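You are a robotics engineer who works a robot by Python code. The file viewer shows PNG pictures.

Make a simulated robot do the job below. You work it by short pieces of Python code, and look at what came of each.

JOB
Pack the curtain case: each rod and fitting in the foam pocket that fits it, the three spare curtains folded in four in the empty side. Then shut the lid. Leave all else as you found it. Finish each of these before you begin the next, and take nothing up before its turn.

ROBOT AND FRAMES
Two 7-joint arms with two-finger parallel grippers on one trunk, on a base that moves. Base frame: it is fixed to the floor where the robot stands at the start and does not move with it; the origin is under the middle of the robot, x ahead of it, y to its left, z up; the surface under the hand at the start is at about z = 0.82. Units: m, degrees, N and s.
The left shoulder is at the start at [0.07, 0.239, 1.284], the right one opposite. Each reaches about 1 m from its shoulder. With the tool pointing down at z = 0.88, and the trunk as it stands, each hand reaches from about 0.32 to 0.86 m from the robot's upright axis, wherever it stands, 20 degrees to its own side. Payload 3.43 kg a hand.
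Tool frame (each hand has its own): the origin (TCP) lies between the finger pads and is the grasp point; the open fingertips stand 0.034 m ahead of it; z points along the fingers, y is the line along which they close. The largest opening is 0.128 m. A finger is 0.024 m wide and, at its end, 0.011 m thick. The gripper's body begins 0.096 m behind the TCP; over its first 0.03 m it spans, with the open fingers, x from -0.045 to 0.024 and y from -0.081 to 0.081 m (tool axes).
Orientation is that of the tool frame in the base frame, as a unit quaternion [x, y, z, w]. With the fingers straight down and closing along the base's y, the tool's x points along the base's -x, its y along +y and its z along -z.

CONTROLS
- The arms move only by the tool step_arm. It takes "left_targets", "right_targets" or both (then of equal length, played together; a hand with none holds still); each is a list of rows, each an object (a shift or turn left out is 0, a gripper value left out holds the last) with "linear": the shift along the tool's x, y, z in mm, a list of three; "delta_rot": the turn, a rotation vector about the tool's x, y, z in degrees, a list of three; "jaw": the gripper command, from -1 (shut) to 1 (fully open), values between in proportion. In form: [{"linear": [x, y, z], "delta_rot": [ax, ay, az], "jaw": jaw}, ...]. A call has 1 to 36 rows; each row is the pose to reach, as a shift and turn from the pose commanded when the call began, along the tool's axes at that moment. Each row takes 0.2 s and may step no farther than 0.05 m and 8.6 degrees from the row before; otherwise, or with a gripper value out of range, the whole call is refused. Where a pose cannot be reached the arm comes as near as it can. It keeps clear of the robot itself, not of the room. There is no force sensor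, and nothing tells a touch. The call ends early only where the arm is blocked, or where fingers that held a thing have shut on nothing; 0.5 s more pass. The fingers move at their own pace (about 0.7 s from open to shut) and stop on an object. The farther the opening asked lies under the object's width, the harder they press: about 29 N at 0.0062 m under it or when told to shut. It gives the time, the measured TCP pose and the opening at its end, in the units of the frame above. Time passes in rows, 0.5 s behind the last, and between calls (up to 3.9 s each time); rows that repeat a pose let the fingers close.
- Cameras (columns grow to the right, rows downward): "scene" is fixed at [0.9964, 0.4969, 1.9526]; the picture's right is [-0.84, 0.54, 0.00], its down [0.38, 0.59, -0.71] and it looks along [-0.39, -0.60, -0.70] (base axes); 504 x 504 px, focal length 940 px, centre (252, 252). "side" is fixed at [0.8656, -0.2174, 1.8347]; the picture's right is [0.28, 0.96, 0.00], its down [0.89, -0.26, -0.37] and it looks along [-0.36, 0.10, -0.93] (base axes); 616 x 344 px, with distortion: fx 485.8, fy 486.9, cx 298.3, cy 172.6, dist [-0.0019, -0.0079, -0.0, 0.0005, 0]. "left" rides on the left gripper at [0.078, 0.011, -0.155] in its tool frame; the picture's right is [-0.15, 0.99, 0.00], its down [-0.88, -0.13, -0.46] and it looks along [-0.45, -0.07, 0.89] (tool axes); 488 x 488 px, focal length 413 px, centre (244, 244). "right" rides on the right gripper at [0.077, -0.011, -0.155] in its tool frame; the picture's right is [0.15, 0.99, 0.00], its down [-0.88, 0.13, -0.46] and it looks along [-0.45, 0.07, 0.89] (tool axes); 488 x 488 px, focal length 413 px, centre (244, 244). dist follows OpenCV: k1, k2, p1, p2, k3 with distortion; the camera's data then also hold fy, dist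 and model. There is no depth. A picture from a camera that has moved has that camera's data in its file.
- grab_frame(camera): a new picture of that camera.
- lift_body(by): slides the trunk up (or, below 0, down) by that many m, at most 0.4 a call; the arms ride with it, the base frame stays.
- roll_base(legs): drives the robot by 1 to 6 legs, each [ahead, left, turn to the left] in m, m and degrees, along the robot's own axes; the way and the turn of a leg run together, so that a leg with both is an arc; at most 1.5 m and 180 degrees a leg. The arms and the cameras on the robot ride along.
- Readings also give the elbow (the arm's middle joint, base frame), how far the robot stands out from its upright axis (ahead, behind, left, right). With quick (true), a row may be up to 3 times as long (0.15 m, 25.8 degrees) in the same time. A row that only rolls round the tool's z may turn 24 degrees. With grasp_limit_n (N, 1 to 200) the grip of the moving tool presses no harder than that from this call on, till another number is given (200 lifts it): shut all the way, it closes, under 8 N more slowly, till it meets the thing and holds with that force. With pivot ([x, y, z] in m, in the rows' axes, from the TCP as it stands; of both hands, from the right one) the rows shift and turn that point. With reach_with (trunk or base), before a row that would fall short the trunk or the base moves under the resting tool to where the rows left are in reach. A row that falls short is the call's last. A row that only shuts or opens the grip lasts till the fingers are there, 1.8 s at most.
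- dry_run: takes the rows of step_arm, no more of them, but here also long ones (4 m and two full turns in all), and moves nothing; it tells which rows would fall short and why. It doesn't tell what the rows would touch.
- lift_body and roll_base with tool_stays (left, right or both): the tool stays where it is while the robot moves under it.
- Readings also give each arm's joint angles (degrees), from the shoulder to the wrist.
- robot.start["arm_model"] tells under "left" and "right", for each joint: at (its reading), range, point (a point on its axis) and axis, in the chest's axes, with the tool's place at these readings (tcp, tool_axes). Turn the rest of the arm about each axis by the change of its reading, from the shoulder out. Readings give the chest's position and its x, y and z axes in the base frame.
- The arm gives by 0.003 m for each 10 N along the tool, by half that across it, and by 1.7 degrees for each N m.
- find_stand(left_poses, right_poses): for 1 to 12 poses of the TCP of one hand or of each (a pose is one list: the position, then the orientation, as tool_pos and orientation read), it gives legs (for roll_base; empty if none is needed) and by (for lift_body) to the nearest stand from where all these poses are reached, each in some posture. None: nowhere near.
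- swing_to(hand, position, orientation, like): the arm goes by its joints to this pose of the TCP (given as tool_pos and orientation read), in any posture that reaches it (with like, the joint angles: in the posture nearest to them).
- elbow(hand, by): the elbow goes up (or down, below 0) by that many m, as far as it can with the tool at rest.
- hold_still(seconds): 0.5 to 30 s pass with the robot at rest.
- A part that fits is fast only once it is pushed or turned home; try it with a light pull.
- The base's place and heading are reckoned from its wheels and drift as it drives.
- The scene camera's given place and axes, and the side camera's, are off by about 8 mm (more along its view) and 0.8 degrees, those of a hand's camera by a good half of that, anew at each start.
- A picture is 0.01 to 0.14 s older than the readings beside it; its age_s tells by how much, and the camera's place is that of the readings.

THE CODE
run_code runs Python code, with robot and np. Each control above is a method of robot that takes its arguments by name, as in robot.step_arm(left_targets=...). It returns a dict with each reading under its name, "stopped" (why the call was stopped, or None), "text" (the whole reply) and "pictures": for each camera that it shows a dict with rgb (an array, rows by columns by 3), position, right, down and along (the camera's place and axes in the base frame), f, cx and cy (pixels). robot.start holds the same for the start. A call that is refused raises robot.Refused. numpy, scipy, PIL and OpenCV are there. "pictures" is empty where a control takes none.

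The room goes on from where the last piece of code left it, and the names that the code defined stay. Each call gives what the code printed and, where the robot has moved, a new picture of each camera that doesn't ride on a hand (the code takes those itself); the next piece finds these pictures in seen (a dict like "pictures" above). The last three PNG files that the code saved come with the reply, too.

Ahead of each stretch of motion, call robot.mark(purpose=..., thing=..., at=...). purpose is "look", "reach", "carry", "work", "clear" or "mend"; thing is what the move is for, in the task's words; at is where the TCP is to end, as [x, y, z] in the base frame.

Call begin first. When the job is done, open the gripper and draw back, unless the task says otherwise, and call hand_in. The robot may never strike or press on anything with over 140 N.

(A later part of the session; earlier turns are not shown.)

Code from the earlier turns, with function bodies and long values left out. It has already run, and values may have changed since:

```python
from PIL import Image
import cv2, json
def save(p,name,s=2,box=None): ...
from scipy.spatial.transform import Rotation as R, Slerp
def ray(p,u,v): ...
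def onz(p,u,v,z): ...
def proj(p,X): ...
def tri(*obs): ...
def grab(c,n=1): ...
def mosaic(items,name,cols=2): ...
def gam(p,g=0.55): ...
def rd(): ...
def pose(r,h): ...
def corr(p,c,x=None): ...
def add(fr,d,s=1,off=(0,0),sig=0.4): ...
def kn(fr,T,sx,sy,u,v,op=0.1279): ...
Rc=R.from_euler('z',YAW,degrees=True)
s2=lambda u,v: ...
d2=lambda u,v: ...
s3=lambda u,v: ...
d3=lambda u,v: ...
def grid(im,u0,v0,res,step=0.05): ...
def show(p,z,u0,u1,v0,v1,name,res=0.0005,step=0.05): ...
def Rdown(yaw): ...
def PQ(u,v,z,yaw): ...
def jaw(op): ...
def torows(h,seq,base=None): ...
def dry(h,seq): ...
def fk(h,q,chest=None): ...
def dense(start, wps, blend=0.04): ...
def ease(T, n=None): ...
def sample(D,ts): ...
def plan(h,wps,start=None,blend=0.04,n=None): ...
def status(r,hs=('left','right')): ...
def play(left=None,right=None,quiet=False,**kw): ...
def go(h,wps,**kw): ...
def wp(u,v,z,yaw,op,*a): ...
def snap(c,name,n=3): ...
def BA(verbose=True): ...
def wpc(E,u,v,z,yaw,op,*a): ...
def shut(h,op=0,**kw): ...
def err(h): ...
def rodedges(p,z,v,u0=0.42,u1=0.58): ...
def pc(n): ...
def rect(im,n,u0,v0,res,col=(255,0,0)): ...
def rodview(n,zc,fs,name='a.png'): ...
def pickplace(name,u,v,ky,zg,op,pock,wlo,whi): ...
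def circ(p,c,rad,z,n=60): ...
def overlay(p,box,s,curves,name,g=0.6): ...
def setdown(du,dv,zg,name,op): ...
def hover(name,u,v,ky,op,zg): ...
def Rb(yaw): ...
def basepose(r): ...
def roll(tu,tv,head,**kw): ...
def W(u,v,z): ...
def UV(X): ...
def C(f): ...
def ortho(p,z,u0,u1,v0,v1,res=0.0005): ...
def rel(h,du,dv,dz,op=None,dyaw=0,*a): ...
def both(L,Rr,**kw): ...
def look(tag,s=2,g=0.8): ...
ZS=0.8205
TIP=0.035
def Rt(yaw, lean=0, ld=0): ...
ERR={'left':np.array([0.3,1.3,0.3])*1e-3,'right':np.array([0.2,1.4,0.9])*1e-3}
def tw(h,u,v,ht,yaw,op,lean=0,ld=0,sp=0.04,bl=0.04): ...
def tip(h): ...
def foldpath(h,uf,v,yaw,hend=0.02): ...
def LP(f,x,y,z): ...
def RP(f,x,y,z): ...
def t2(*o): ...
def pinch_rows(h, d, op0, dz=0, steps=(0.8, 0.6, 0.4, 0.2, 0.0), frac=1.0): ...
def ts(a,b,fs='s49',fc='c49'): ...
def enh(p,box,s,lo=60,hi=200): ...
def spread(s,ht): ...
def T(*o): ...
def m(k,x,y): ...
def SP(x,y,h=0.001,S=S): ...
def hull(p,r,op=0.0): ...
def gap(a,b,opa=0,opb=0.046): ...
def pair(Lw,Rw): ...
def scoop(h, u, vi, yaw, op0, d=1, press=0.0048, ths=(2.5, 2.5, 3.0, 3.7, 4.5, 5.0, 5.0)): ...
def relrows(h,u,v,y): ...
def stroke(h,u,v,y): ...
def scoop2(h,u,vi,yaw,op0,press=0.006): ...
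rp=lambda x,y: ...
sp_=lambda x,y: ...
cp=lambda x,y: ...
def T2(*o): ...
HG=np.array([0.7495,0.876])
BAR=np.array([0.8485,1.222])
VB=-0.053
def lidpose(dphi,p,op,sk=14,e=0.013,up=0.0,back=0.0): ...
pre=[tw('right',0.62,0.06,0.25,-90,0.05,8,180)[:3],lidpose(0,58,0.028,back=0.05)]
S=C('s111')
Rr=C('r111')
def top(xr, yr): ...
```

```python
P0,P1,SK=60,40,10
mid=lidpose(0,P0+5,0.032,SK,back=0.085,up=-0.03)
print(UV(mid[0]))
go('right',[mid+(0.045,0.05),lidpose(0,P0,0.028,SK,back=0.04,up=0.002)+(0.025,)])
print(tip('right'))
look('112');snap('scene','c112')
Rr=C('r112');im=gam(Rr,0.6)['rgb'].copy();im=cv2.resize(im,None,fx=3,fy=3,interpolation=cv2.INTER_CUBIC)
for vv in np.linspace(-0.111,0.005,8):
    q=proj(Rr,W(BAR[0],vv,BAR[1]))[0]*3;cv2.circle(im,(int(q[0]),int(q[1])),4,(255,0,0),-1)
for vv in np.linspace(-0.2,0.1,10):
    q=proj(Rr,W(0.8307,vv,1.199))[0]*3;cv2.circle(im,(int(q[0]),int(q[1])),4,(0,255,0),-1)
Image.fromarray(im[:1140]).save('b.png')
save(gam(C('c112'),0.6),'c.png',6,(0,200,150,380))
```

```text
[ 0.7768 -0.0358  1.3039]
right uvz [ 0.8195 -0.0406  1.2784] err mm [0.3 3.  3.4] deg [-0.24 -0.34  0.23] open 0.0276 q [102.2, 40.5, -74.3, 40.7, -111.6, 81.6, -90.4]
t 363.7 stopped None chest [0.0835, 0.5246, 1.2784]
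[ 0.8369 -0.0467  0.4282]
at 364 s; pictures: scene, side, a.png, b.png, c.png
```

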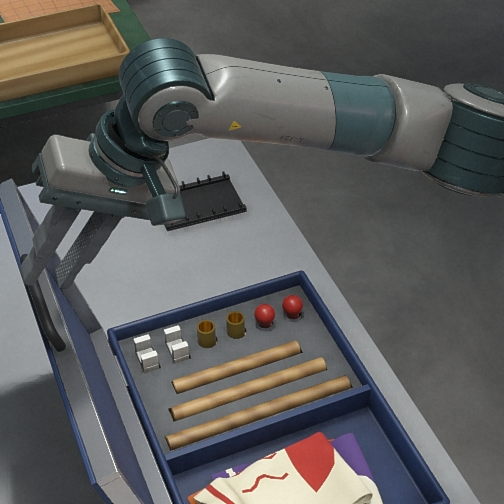

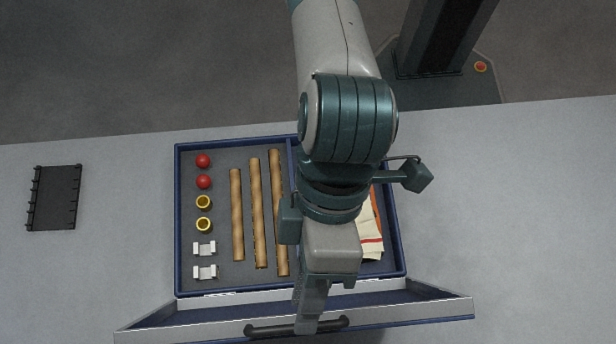

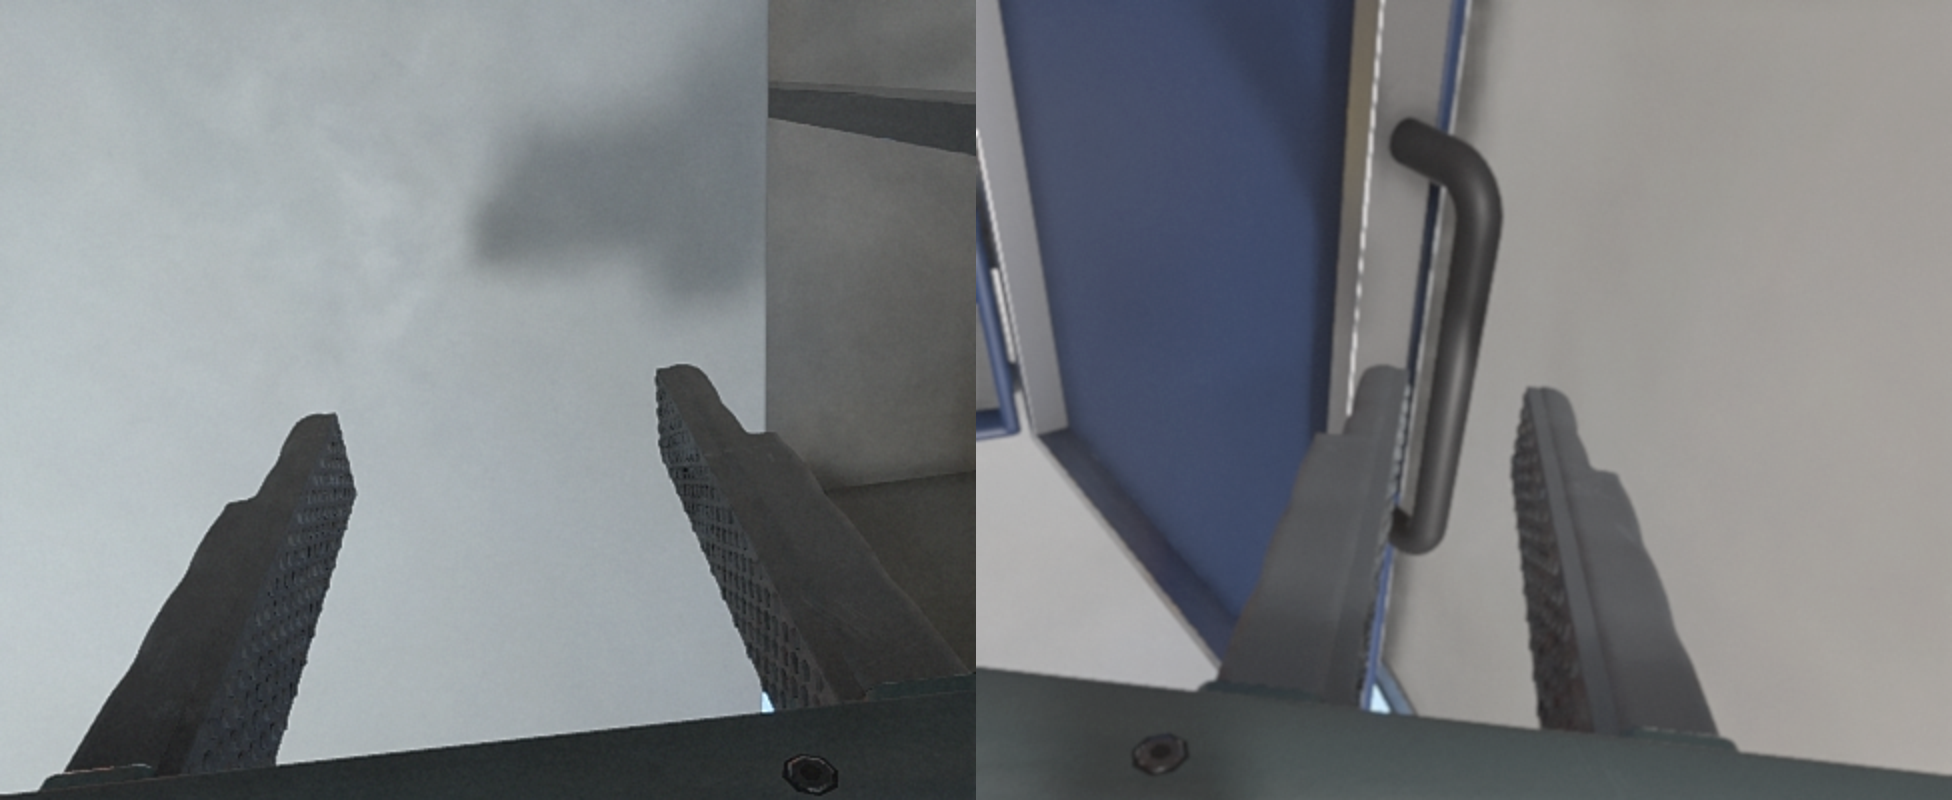

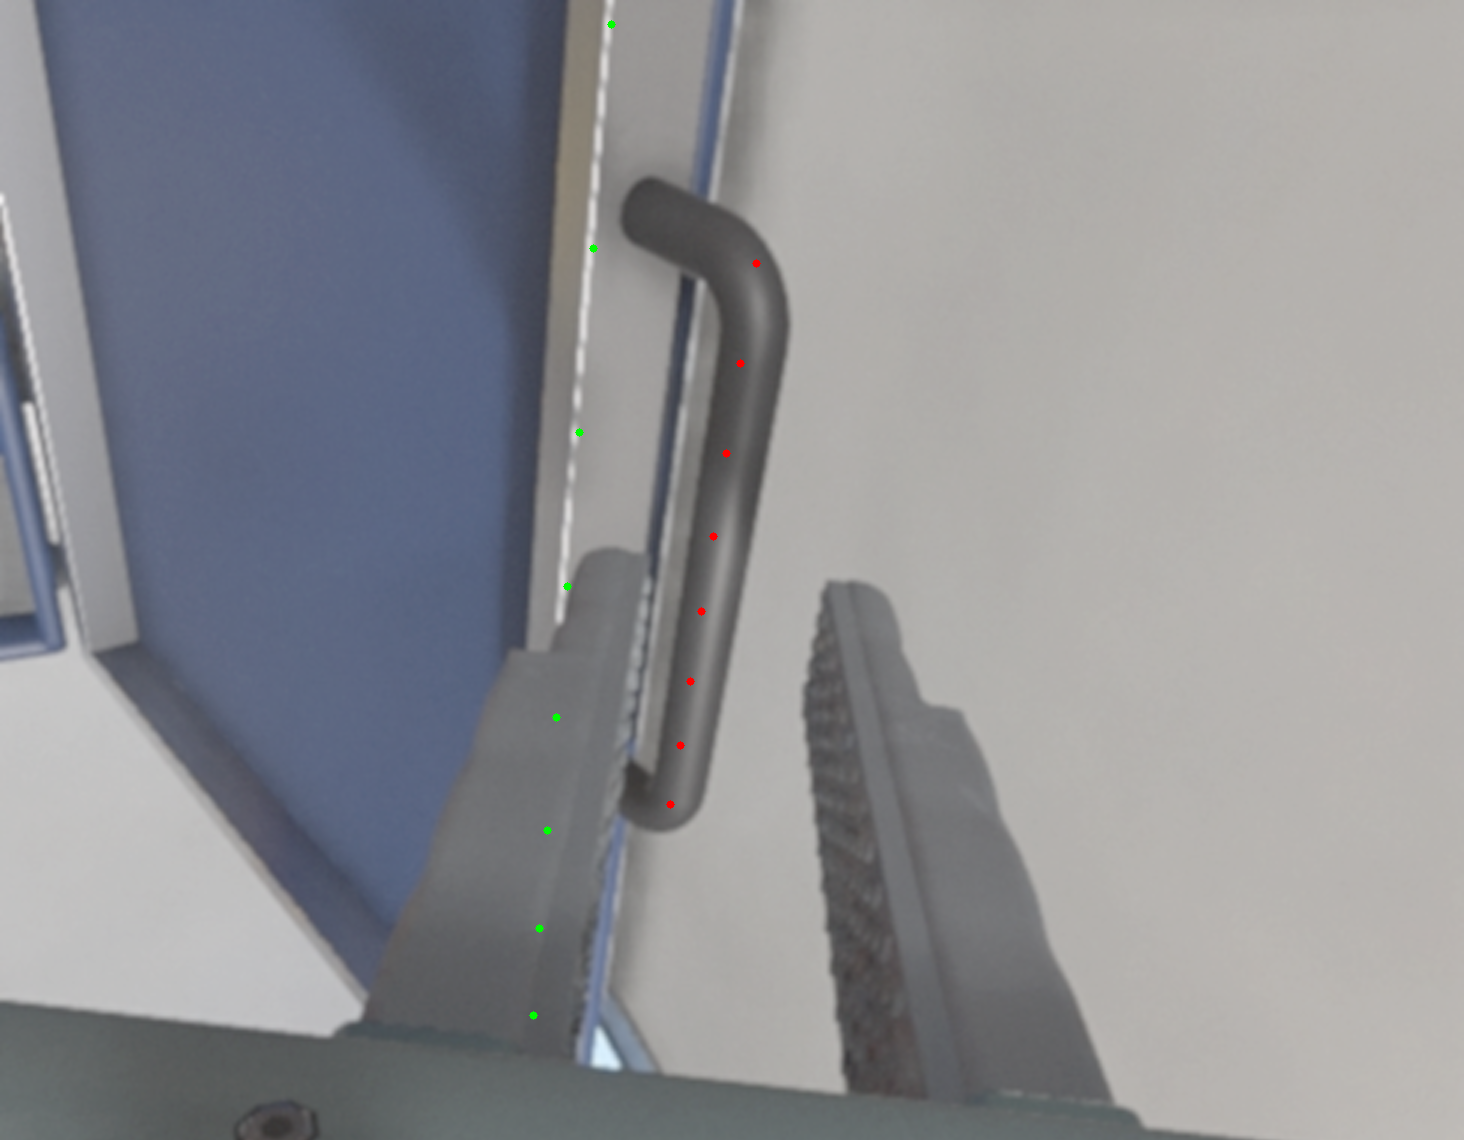

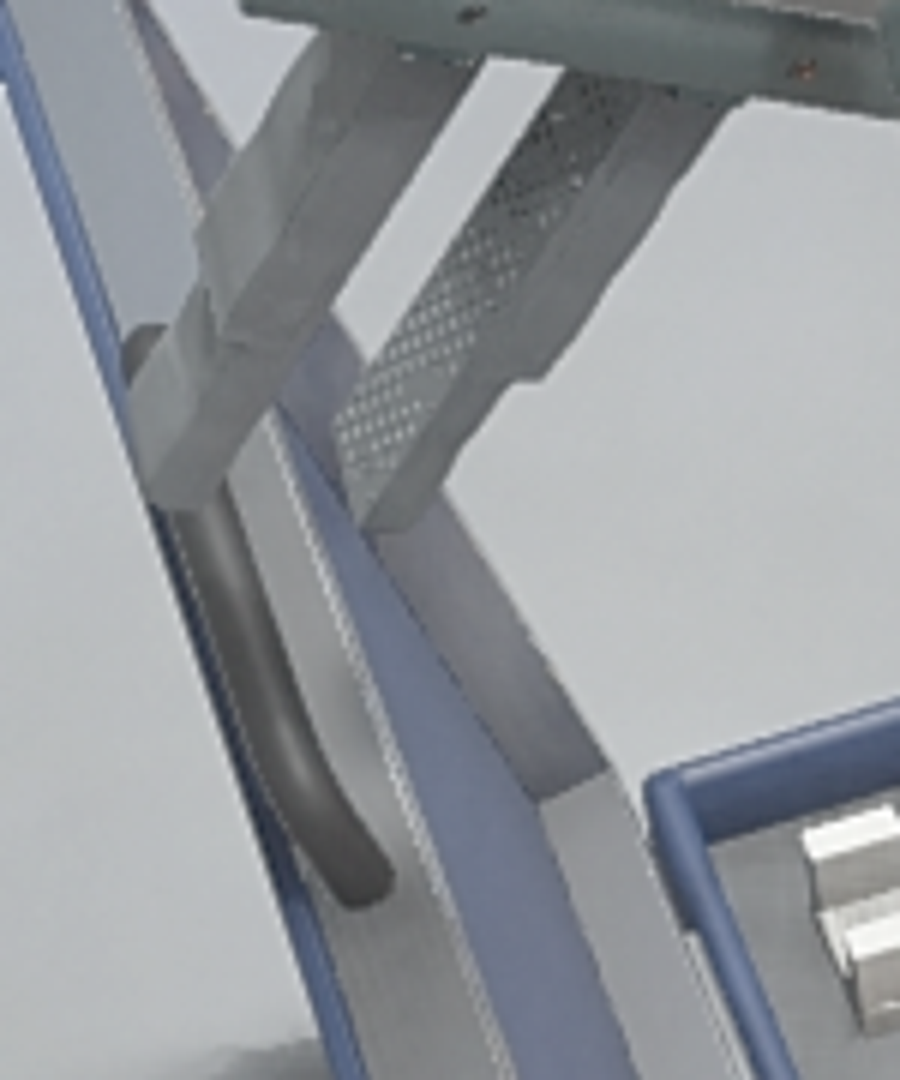

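```python
BAR=np.array([0.8487,1.225]);ERR['right']=np.array([0.0004,0.0025,0.0028])
go('right',[lidpose(0,P0,0.028,SK,e=0.016)+(0.014,)])
shut('right',0,grasp_limit_n=20)
print(tip('right'))
look('113');snap('scene','c113')
save(gam(C('c113'),0.6),'c.png',6,(0,200,150,380))
```

```text
right uvz [ 0.8398 -0.0495  1.2419] err mm [0.9 2.6 3.5] deg [-0.04 -0.19  0.19] open 0.0276 q [99.9, 37.1, -74.2, 32.0, -111.1, 76.9, -94.8]
t 365.2 stopped None chest [0.0837, 0.5246, 1.2784]
right uvz [ 0.8382 -0.0494  1.2408] err mm [-0.6  3.   2.4] deg [ 0.27  0.05 -0.27] open 0.0117 q [99.9, 36.8, -74.2, 31.3, -111.0, 77.2, -94.8]
t 366.4 stopped None chest [0.083, 0.525, 1.2783]
[ 0.8554 -0.0554  0.3904]
at 366 s; pictures: scene, side, a.png, c.png
```

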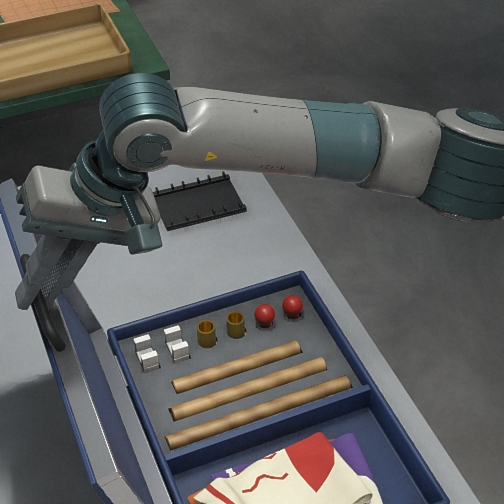

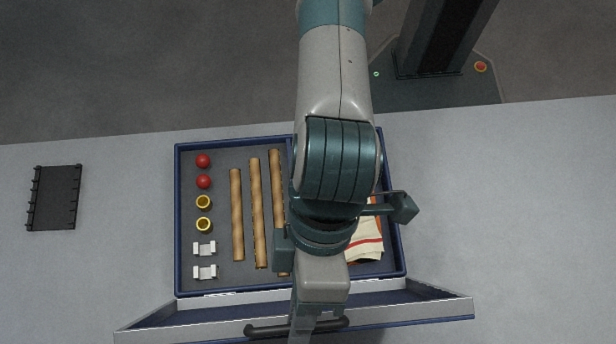

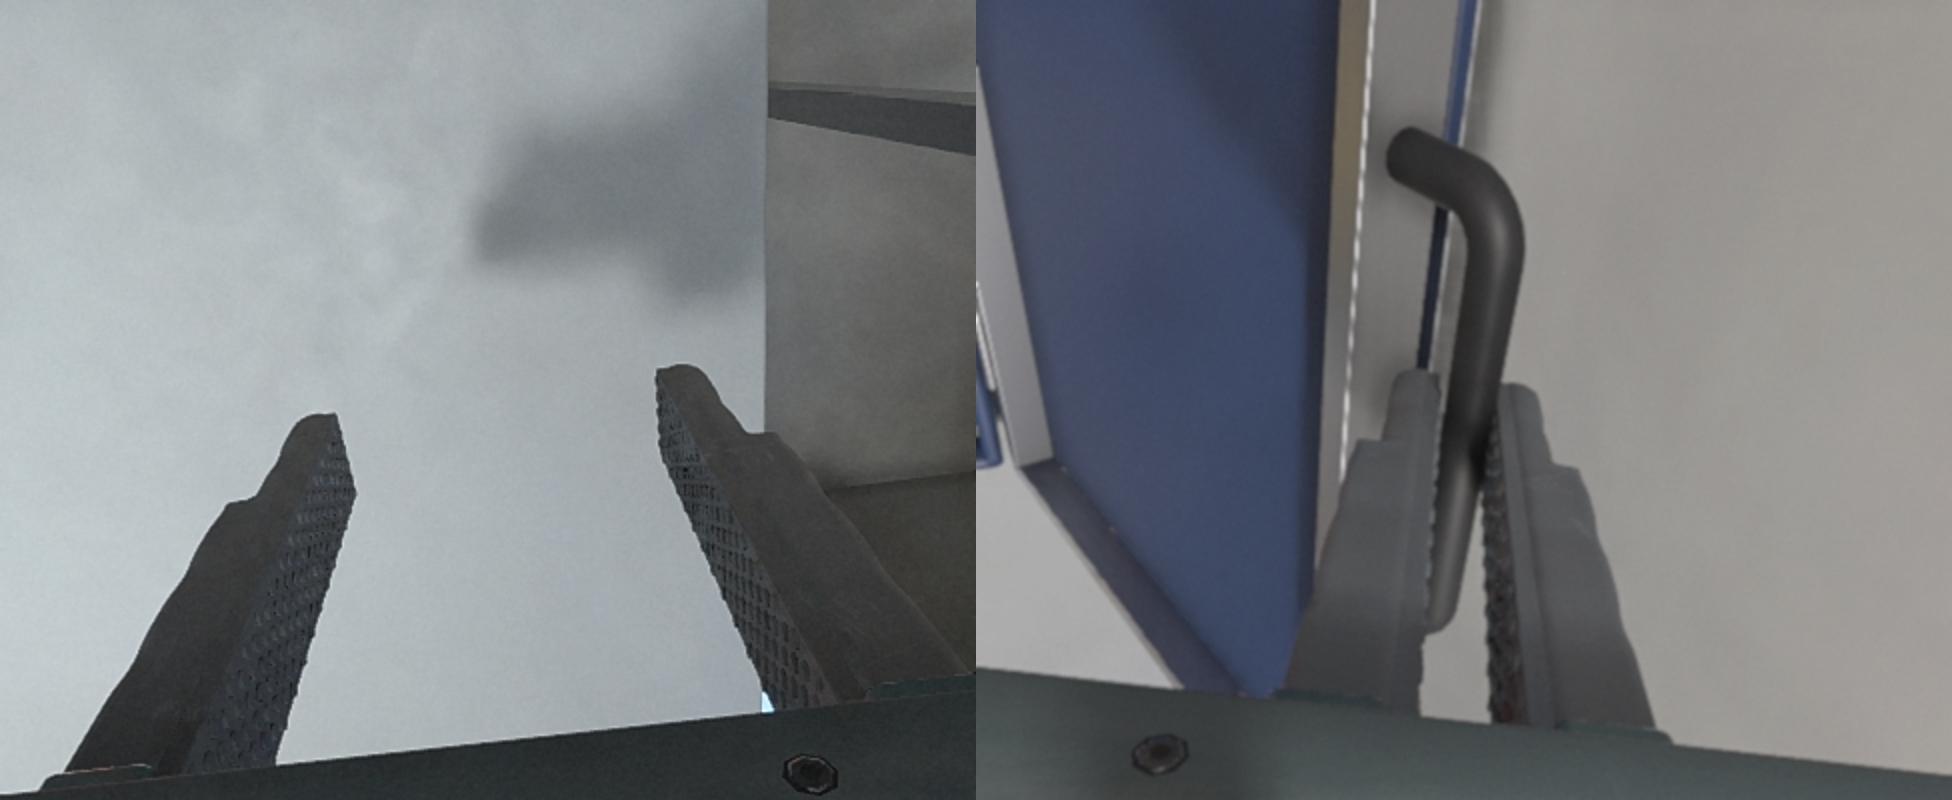

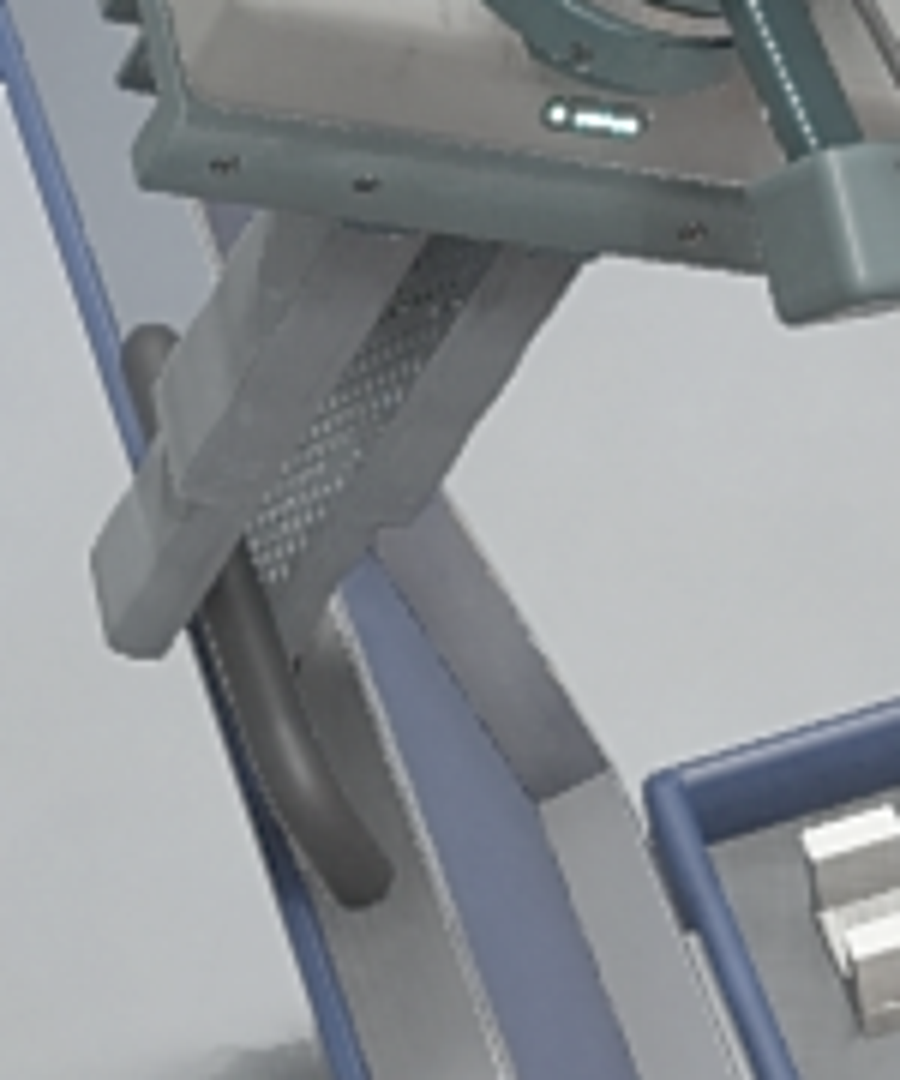

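```python
BAR=np.array([0.8485,1.2225])
def arc(d):
    f=d/104;ERR['right']=np.array([0.0004,0.0025-0.001*f,0.003-0.0014*f])
    return lidpose(d,P0+(P1-P0)*f,0,SK,e=0.0145)
robot.mark(purpose='work',thing='lid',at=list(map(float,arc(104)[0])))
play(right=[arc(d) for d in (1,3,6.5,11,16,21,26,30.5,34,36)])
look('114');snap('scene','c114')
```

```text
right uvz [ 0.6124 -0.0482  1.2322] err mm [-0.8  3.6  4.1] deg [ 0.23 -0.47  0.04] open 0.012 q [92.2, 77.0, -70.3, 101.8, -109.2, 81.0, -64.1]
t 368.9 stopped None chest [0.0816, 0.525, 1.2784]
at 369 s; pictures: scene, side, a.png
```

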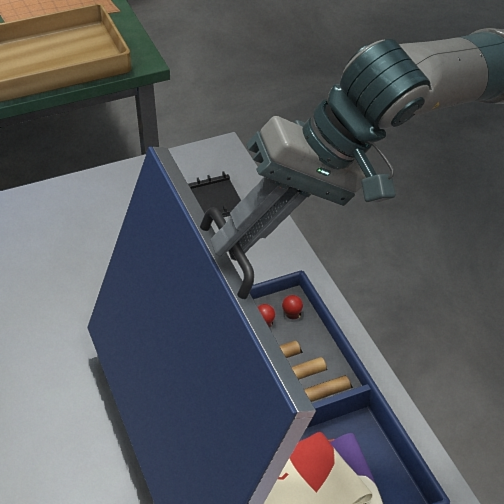

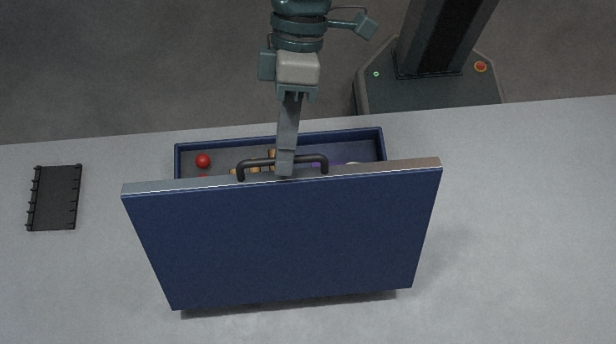

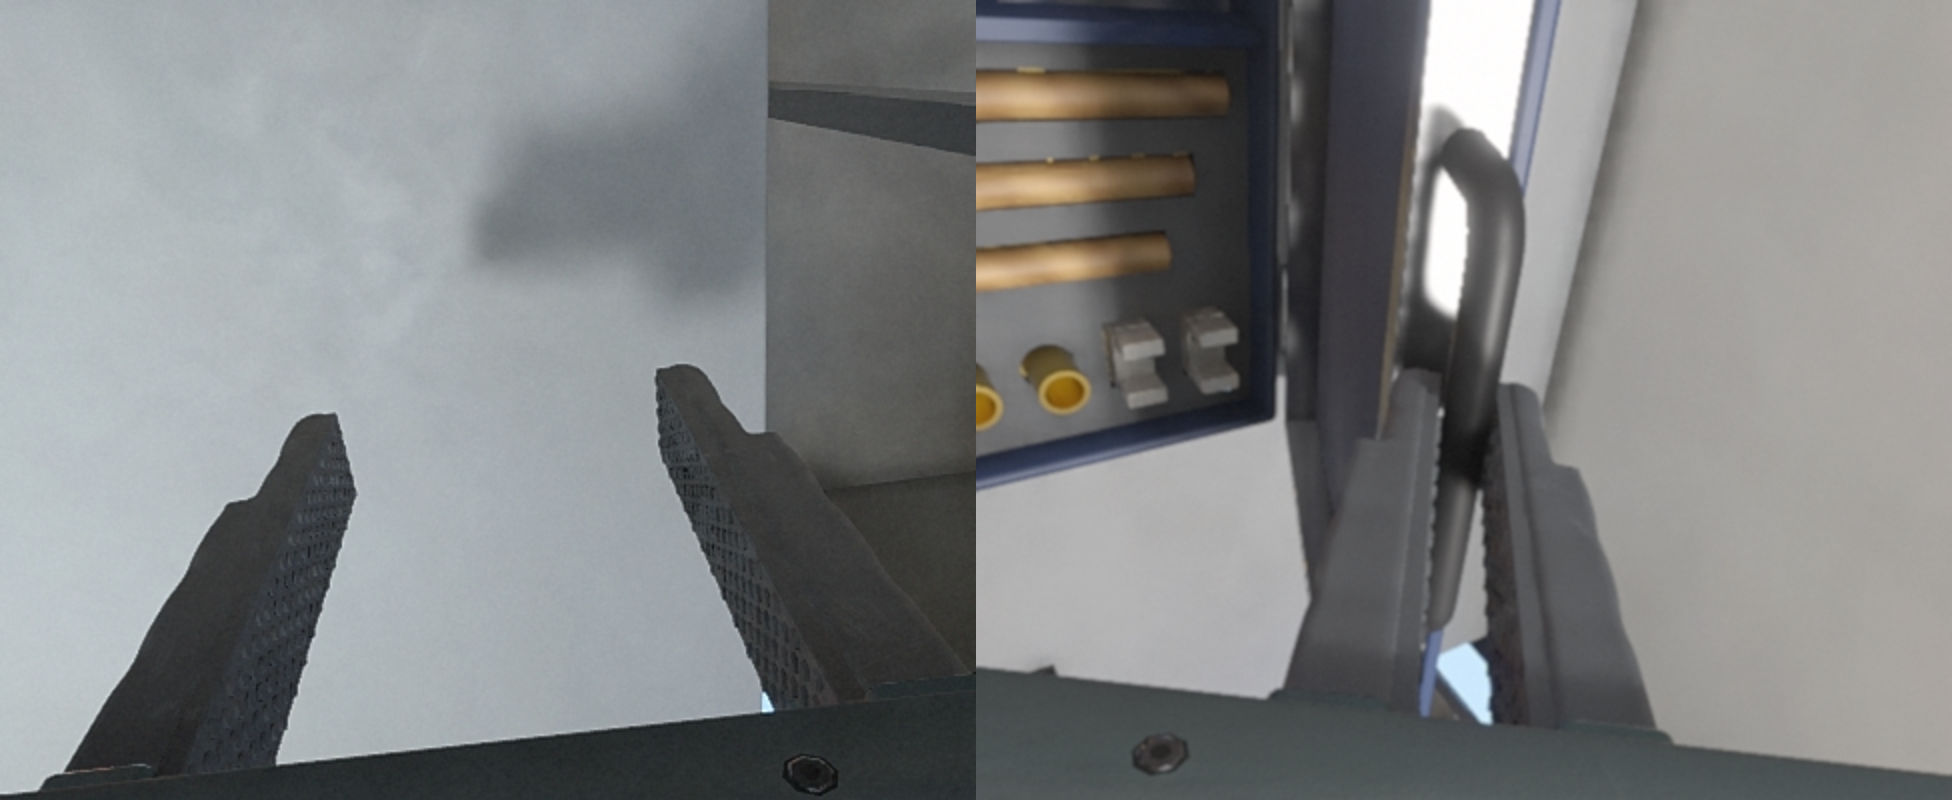

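```python
BAR=HG+(BAR-HG)*(1+0.0015/0.36)
play(right=[arc(d) for d in (38,42,47,52.5,58,63.5,69,74.5,80,85,89.5,93.5,97,99.5,101.2,102.4)])
print(tip('right'))
look('115');snap('scene','c115')
save(gam(C('r115'),0.6),'b.png',3,(0,0,488,380))
```

```text
right uvz [ 0.3732 -0.0468  0.9116] err mm [1.1 4.1 1.8] deg [ 0.1  -0.31  0.39] open 0.012 q [114.8, 119.1, -144.2, 128.0, -163.8, 35.0, -39.5]
t 372.6 stopped None chest [0.081, 0.5253, 1.278]
[ 0.3996 -0.0527  0.0689]
at 373 s; pictures: scene, side, a.png, b.png
```

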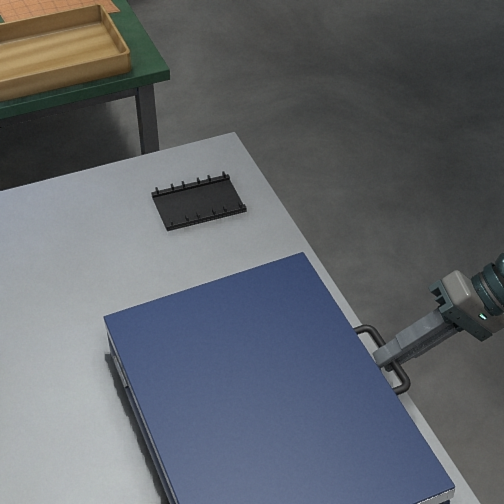

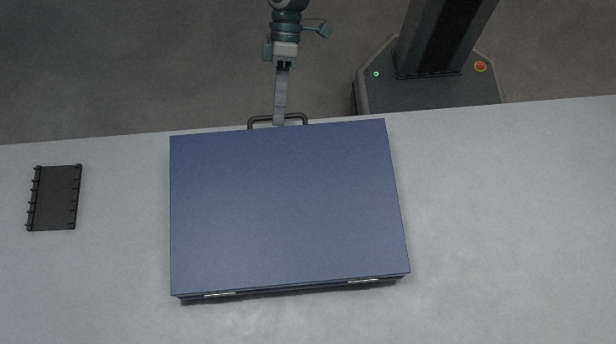

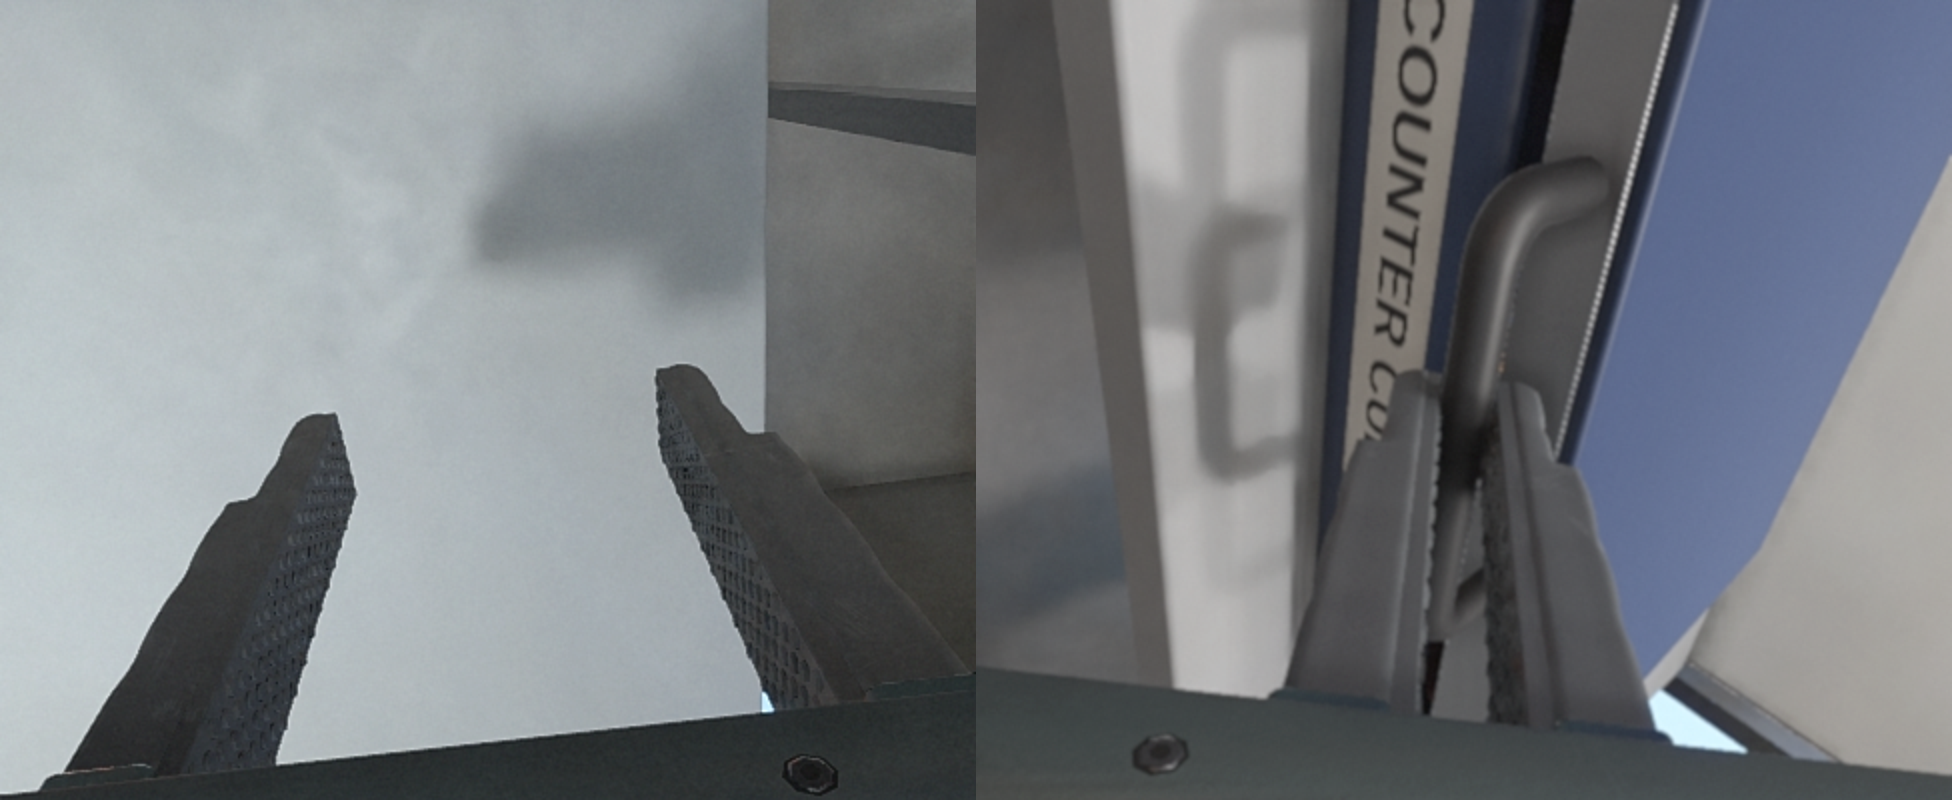

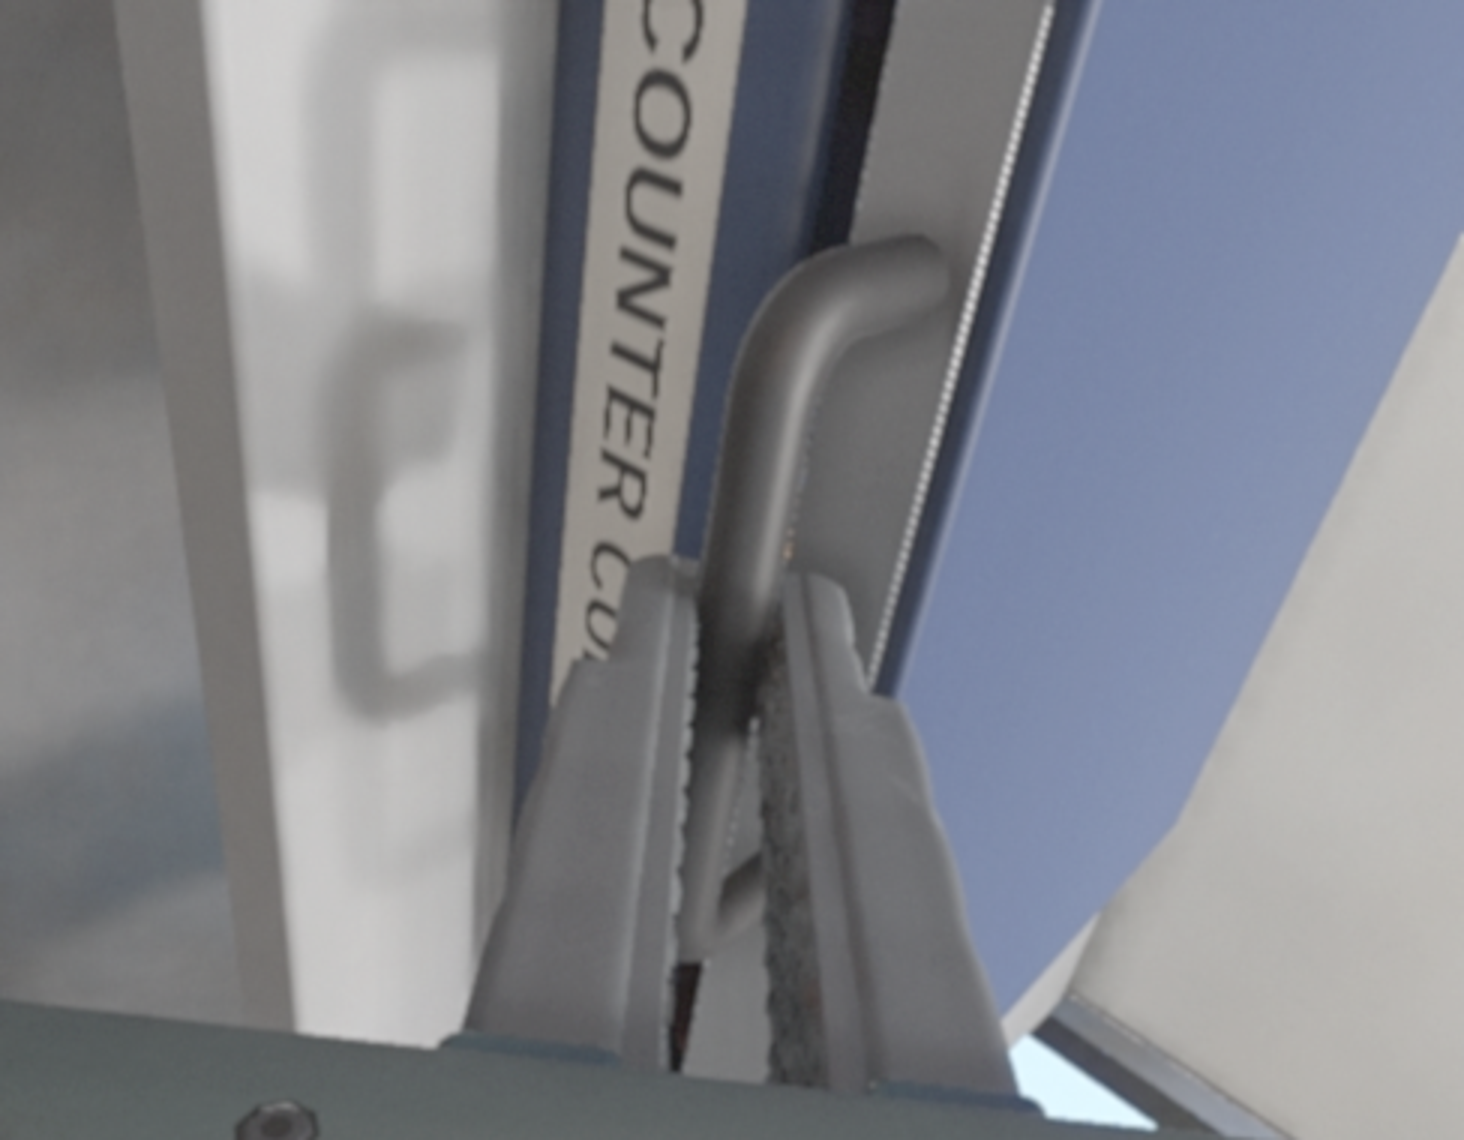

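```python
def arc2(d,p,op=0,back=0): return lidpose(d,p,op,SK,e=0.0145,back=back)
play(right=[arc2(103.3,40.6),arc2(104.1,41),arc2(104.8,41.3),arc2(105.3,41.5)])
print(tip('right'))
look('116');snap('scene','c116')
save(gam(C('r116'),0.6),'b.png',3,(0,0,488,380))
```

```text
right uvz [ 0.3727 -0.0467  0.8998] err mm [1.1 4.2 8. ] deg [-0.29 -0.79  0.41] open 0.0117 q [134.3, 135.0, -146.1, 126.6, -145.5, 45.1, -72.6]
t 374.6 stopped None chest [0.0798, 0.5267, 1.2789]
[ 0.3989 -0.0526  0.0569]
at 375 s; pictures: scene, side, a.png, b.png
```

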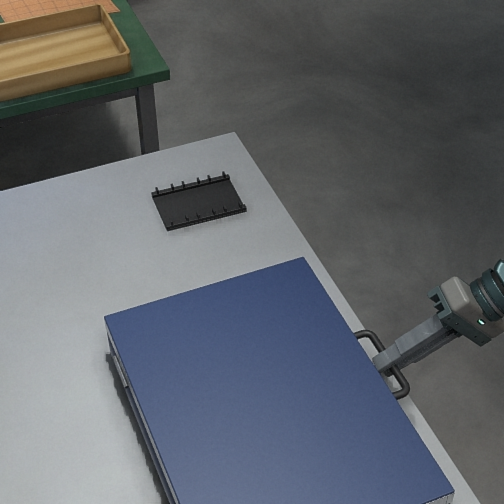

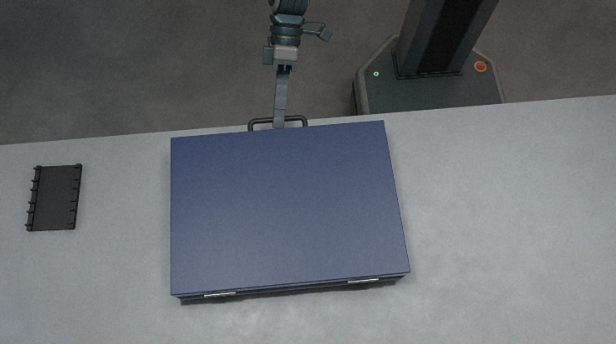

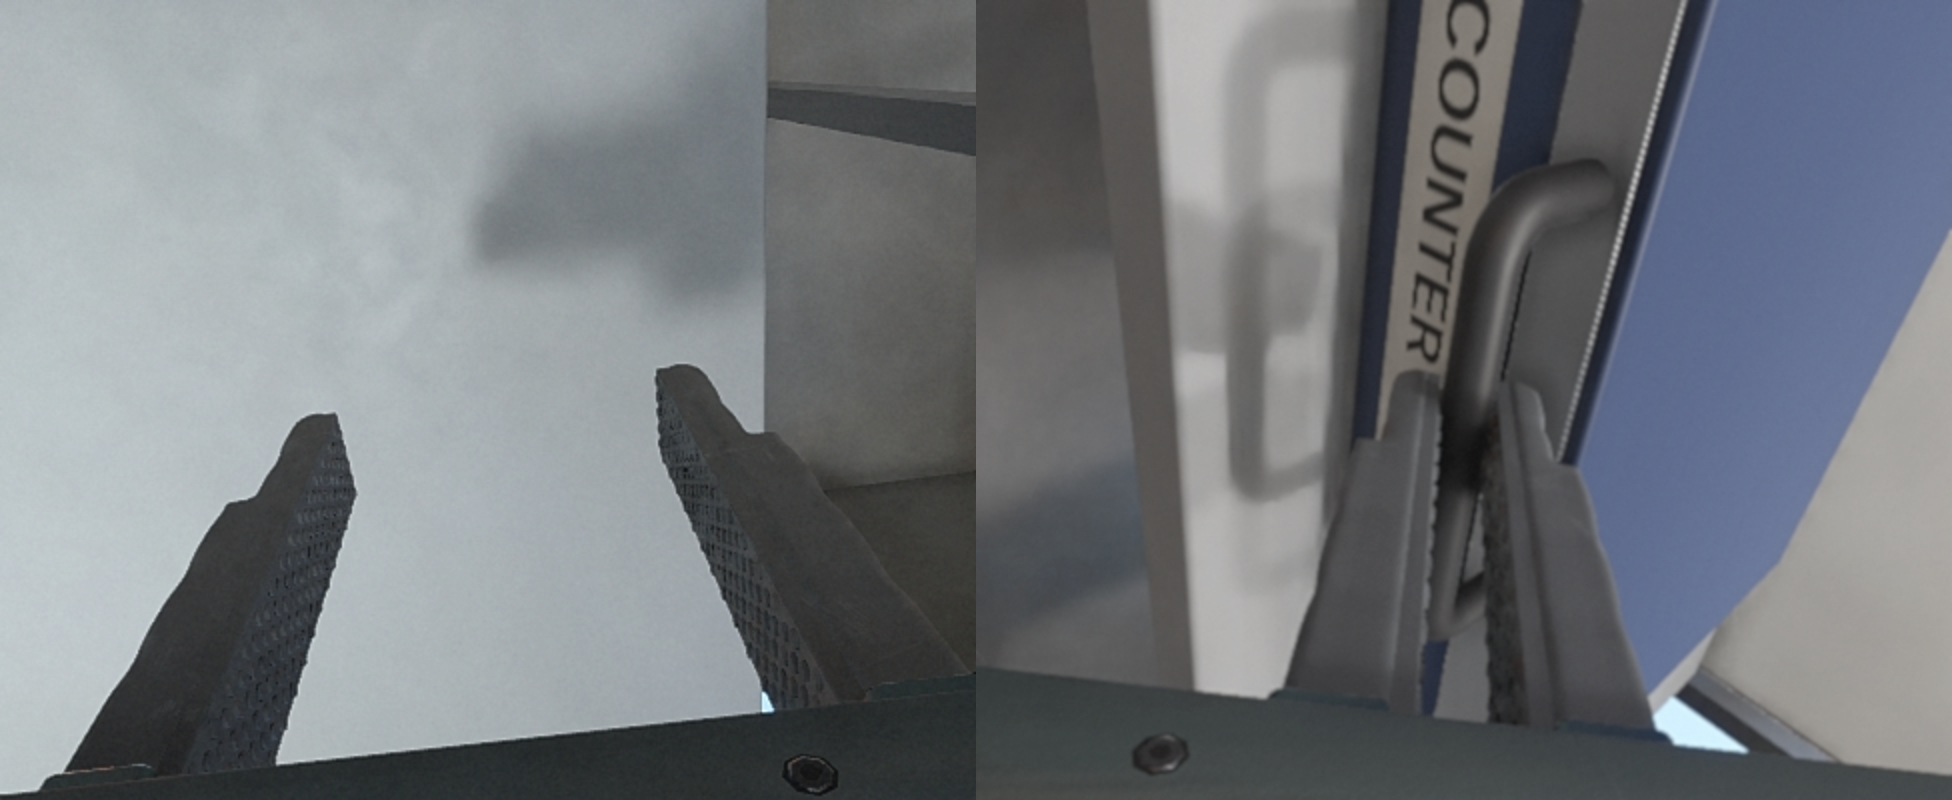

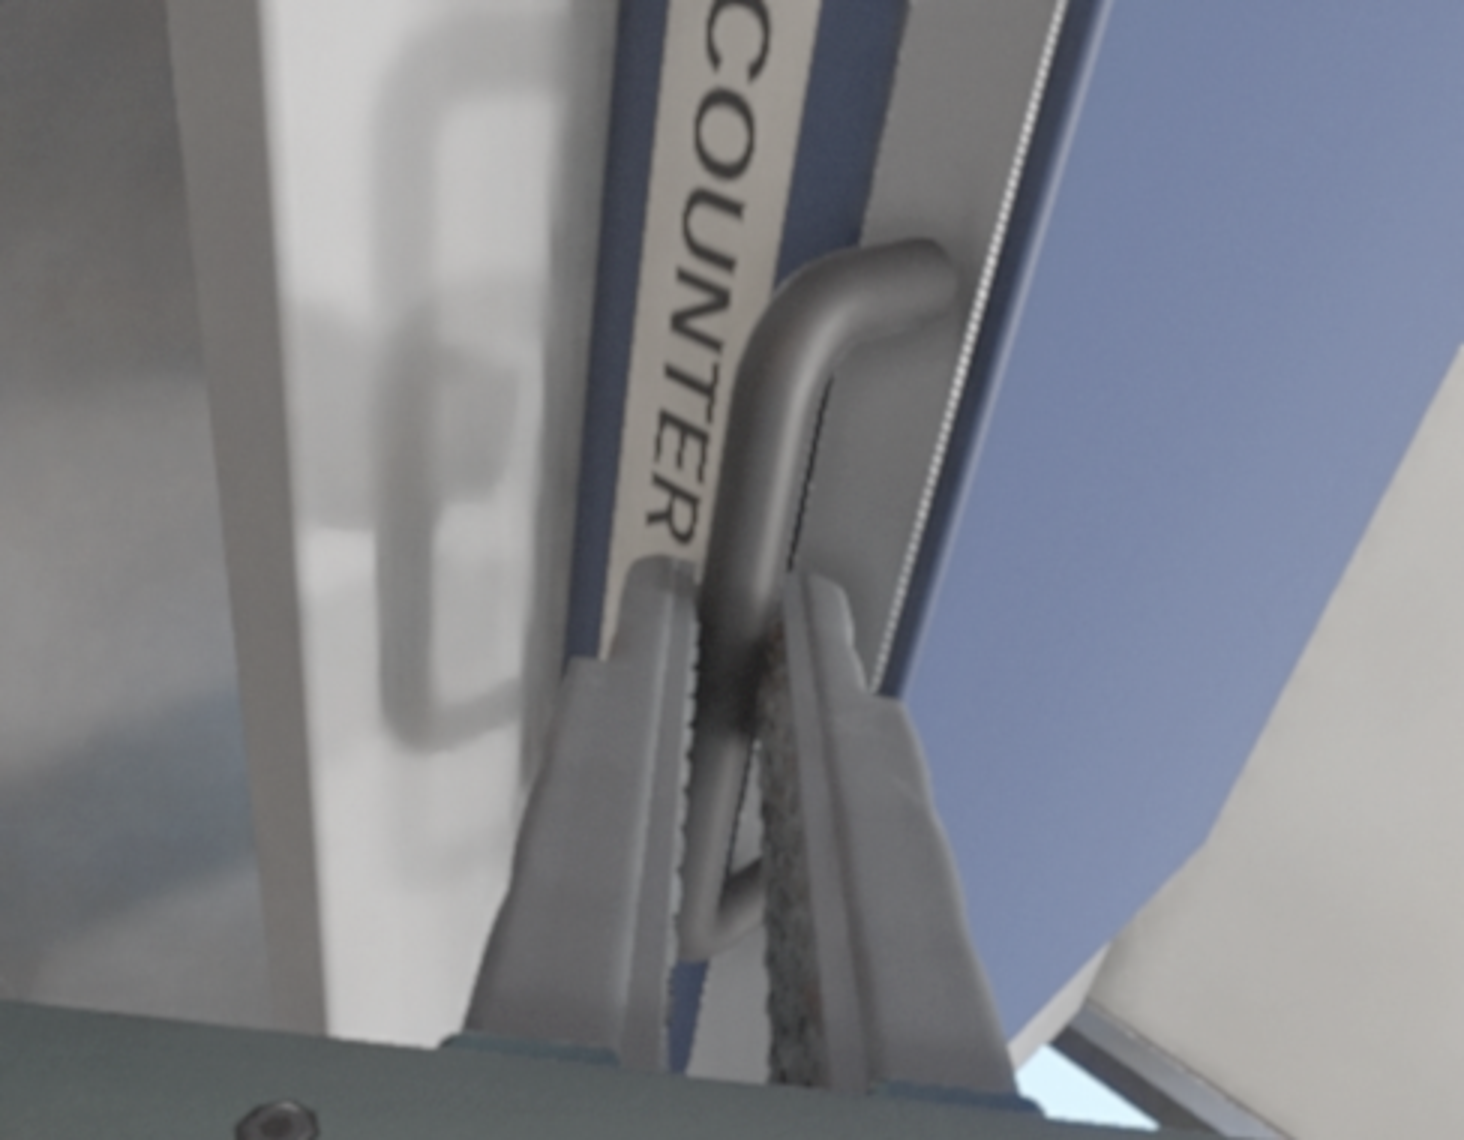

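```python
s0=[arc2(104.5,41.5,0),arc2(104.35,41.5,0.020),arc2(104.35,41.5,0.022,back=0.008)]
end=tw('right',0.385,-0.02,0.20,-90,0.10,25,180)
s1=plan('right',[arc2(104.35,43,0.024,back=0.03)+(0.016,0.008),lidpose(101,50,0.06,SK,e=0.0145,back=0.06)+(0.03,0.02),end[:3]+(0.035,)],start=s0[-1])
t=dry('right',s0+s1);print(t)
if 'every row' in t:
    robot.mark(purpose='clear',thing='lid',at=list(map(float,end[0])))
    play(right=s0+s1,grasp_limit_n=200)
    look('117');snap('scene','c117')
    save(gam(C('r117'),0.6),'b.png',3,(0,0,488,380))
```

```text
every row is in reach
right uvz [ 0.3704 -0.0207  1.0514] err mm [0.5 0.8 0.8] deg [-0.08 -0.24  0.08] open 0.0998 q [124.0, 111.0, -115.7, 130.7, -103.7, 78.6, -69.1]
t 378.0 stopped None chest [0.0809, 0.5245, 1.2785]
at 378 s; pictures: scene, side, a.png, b.png
```

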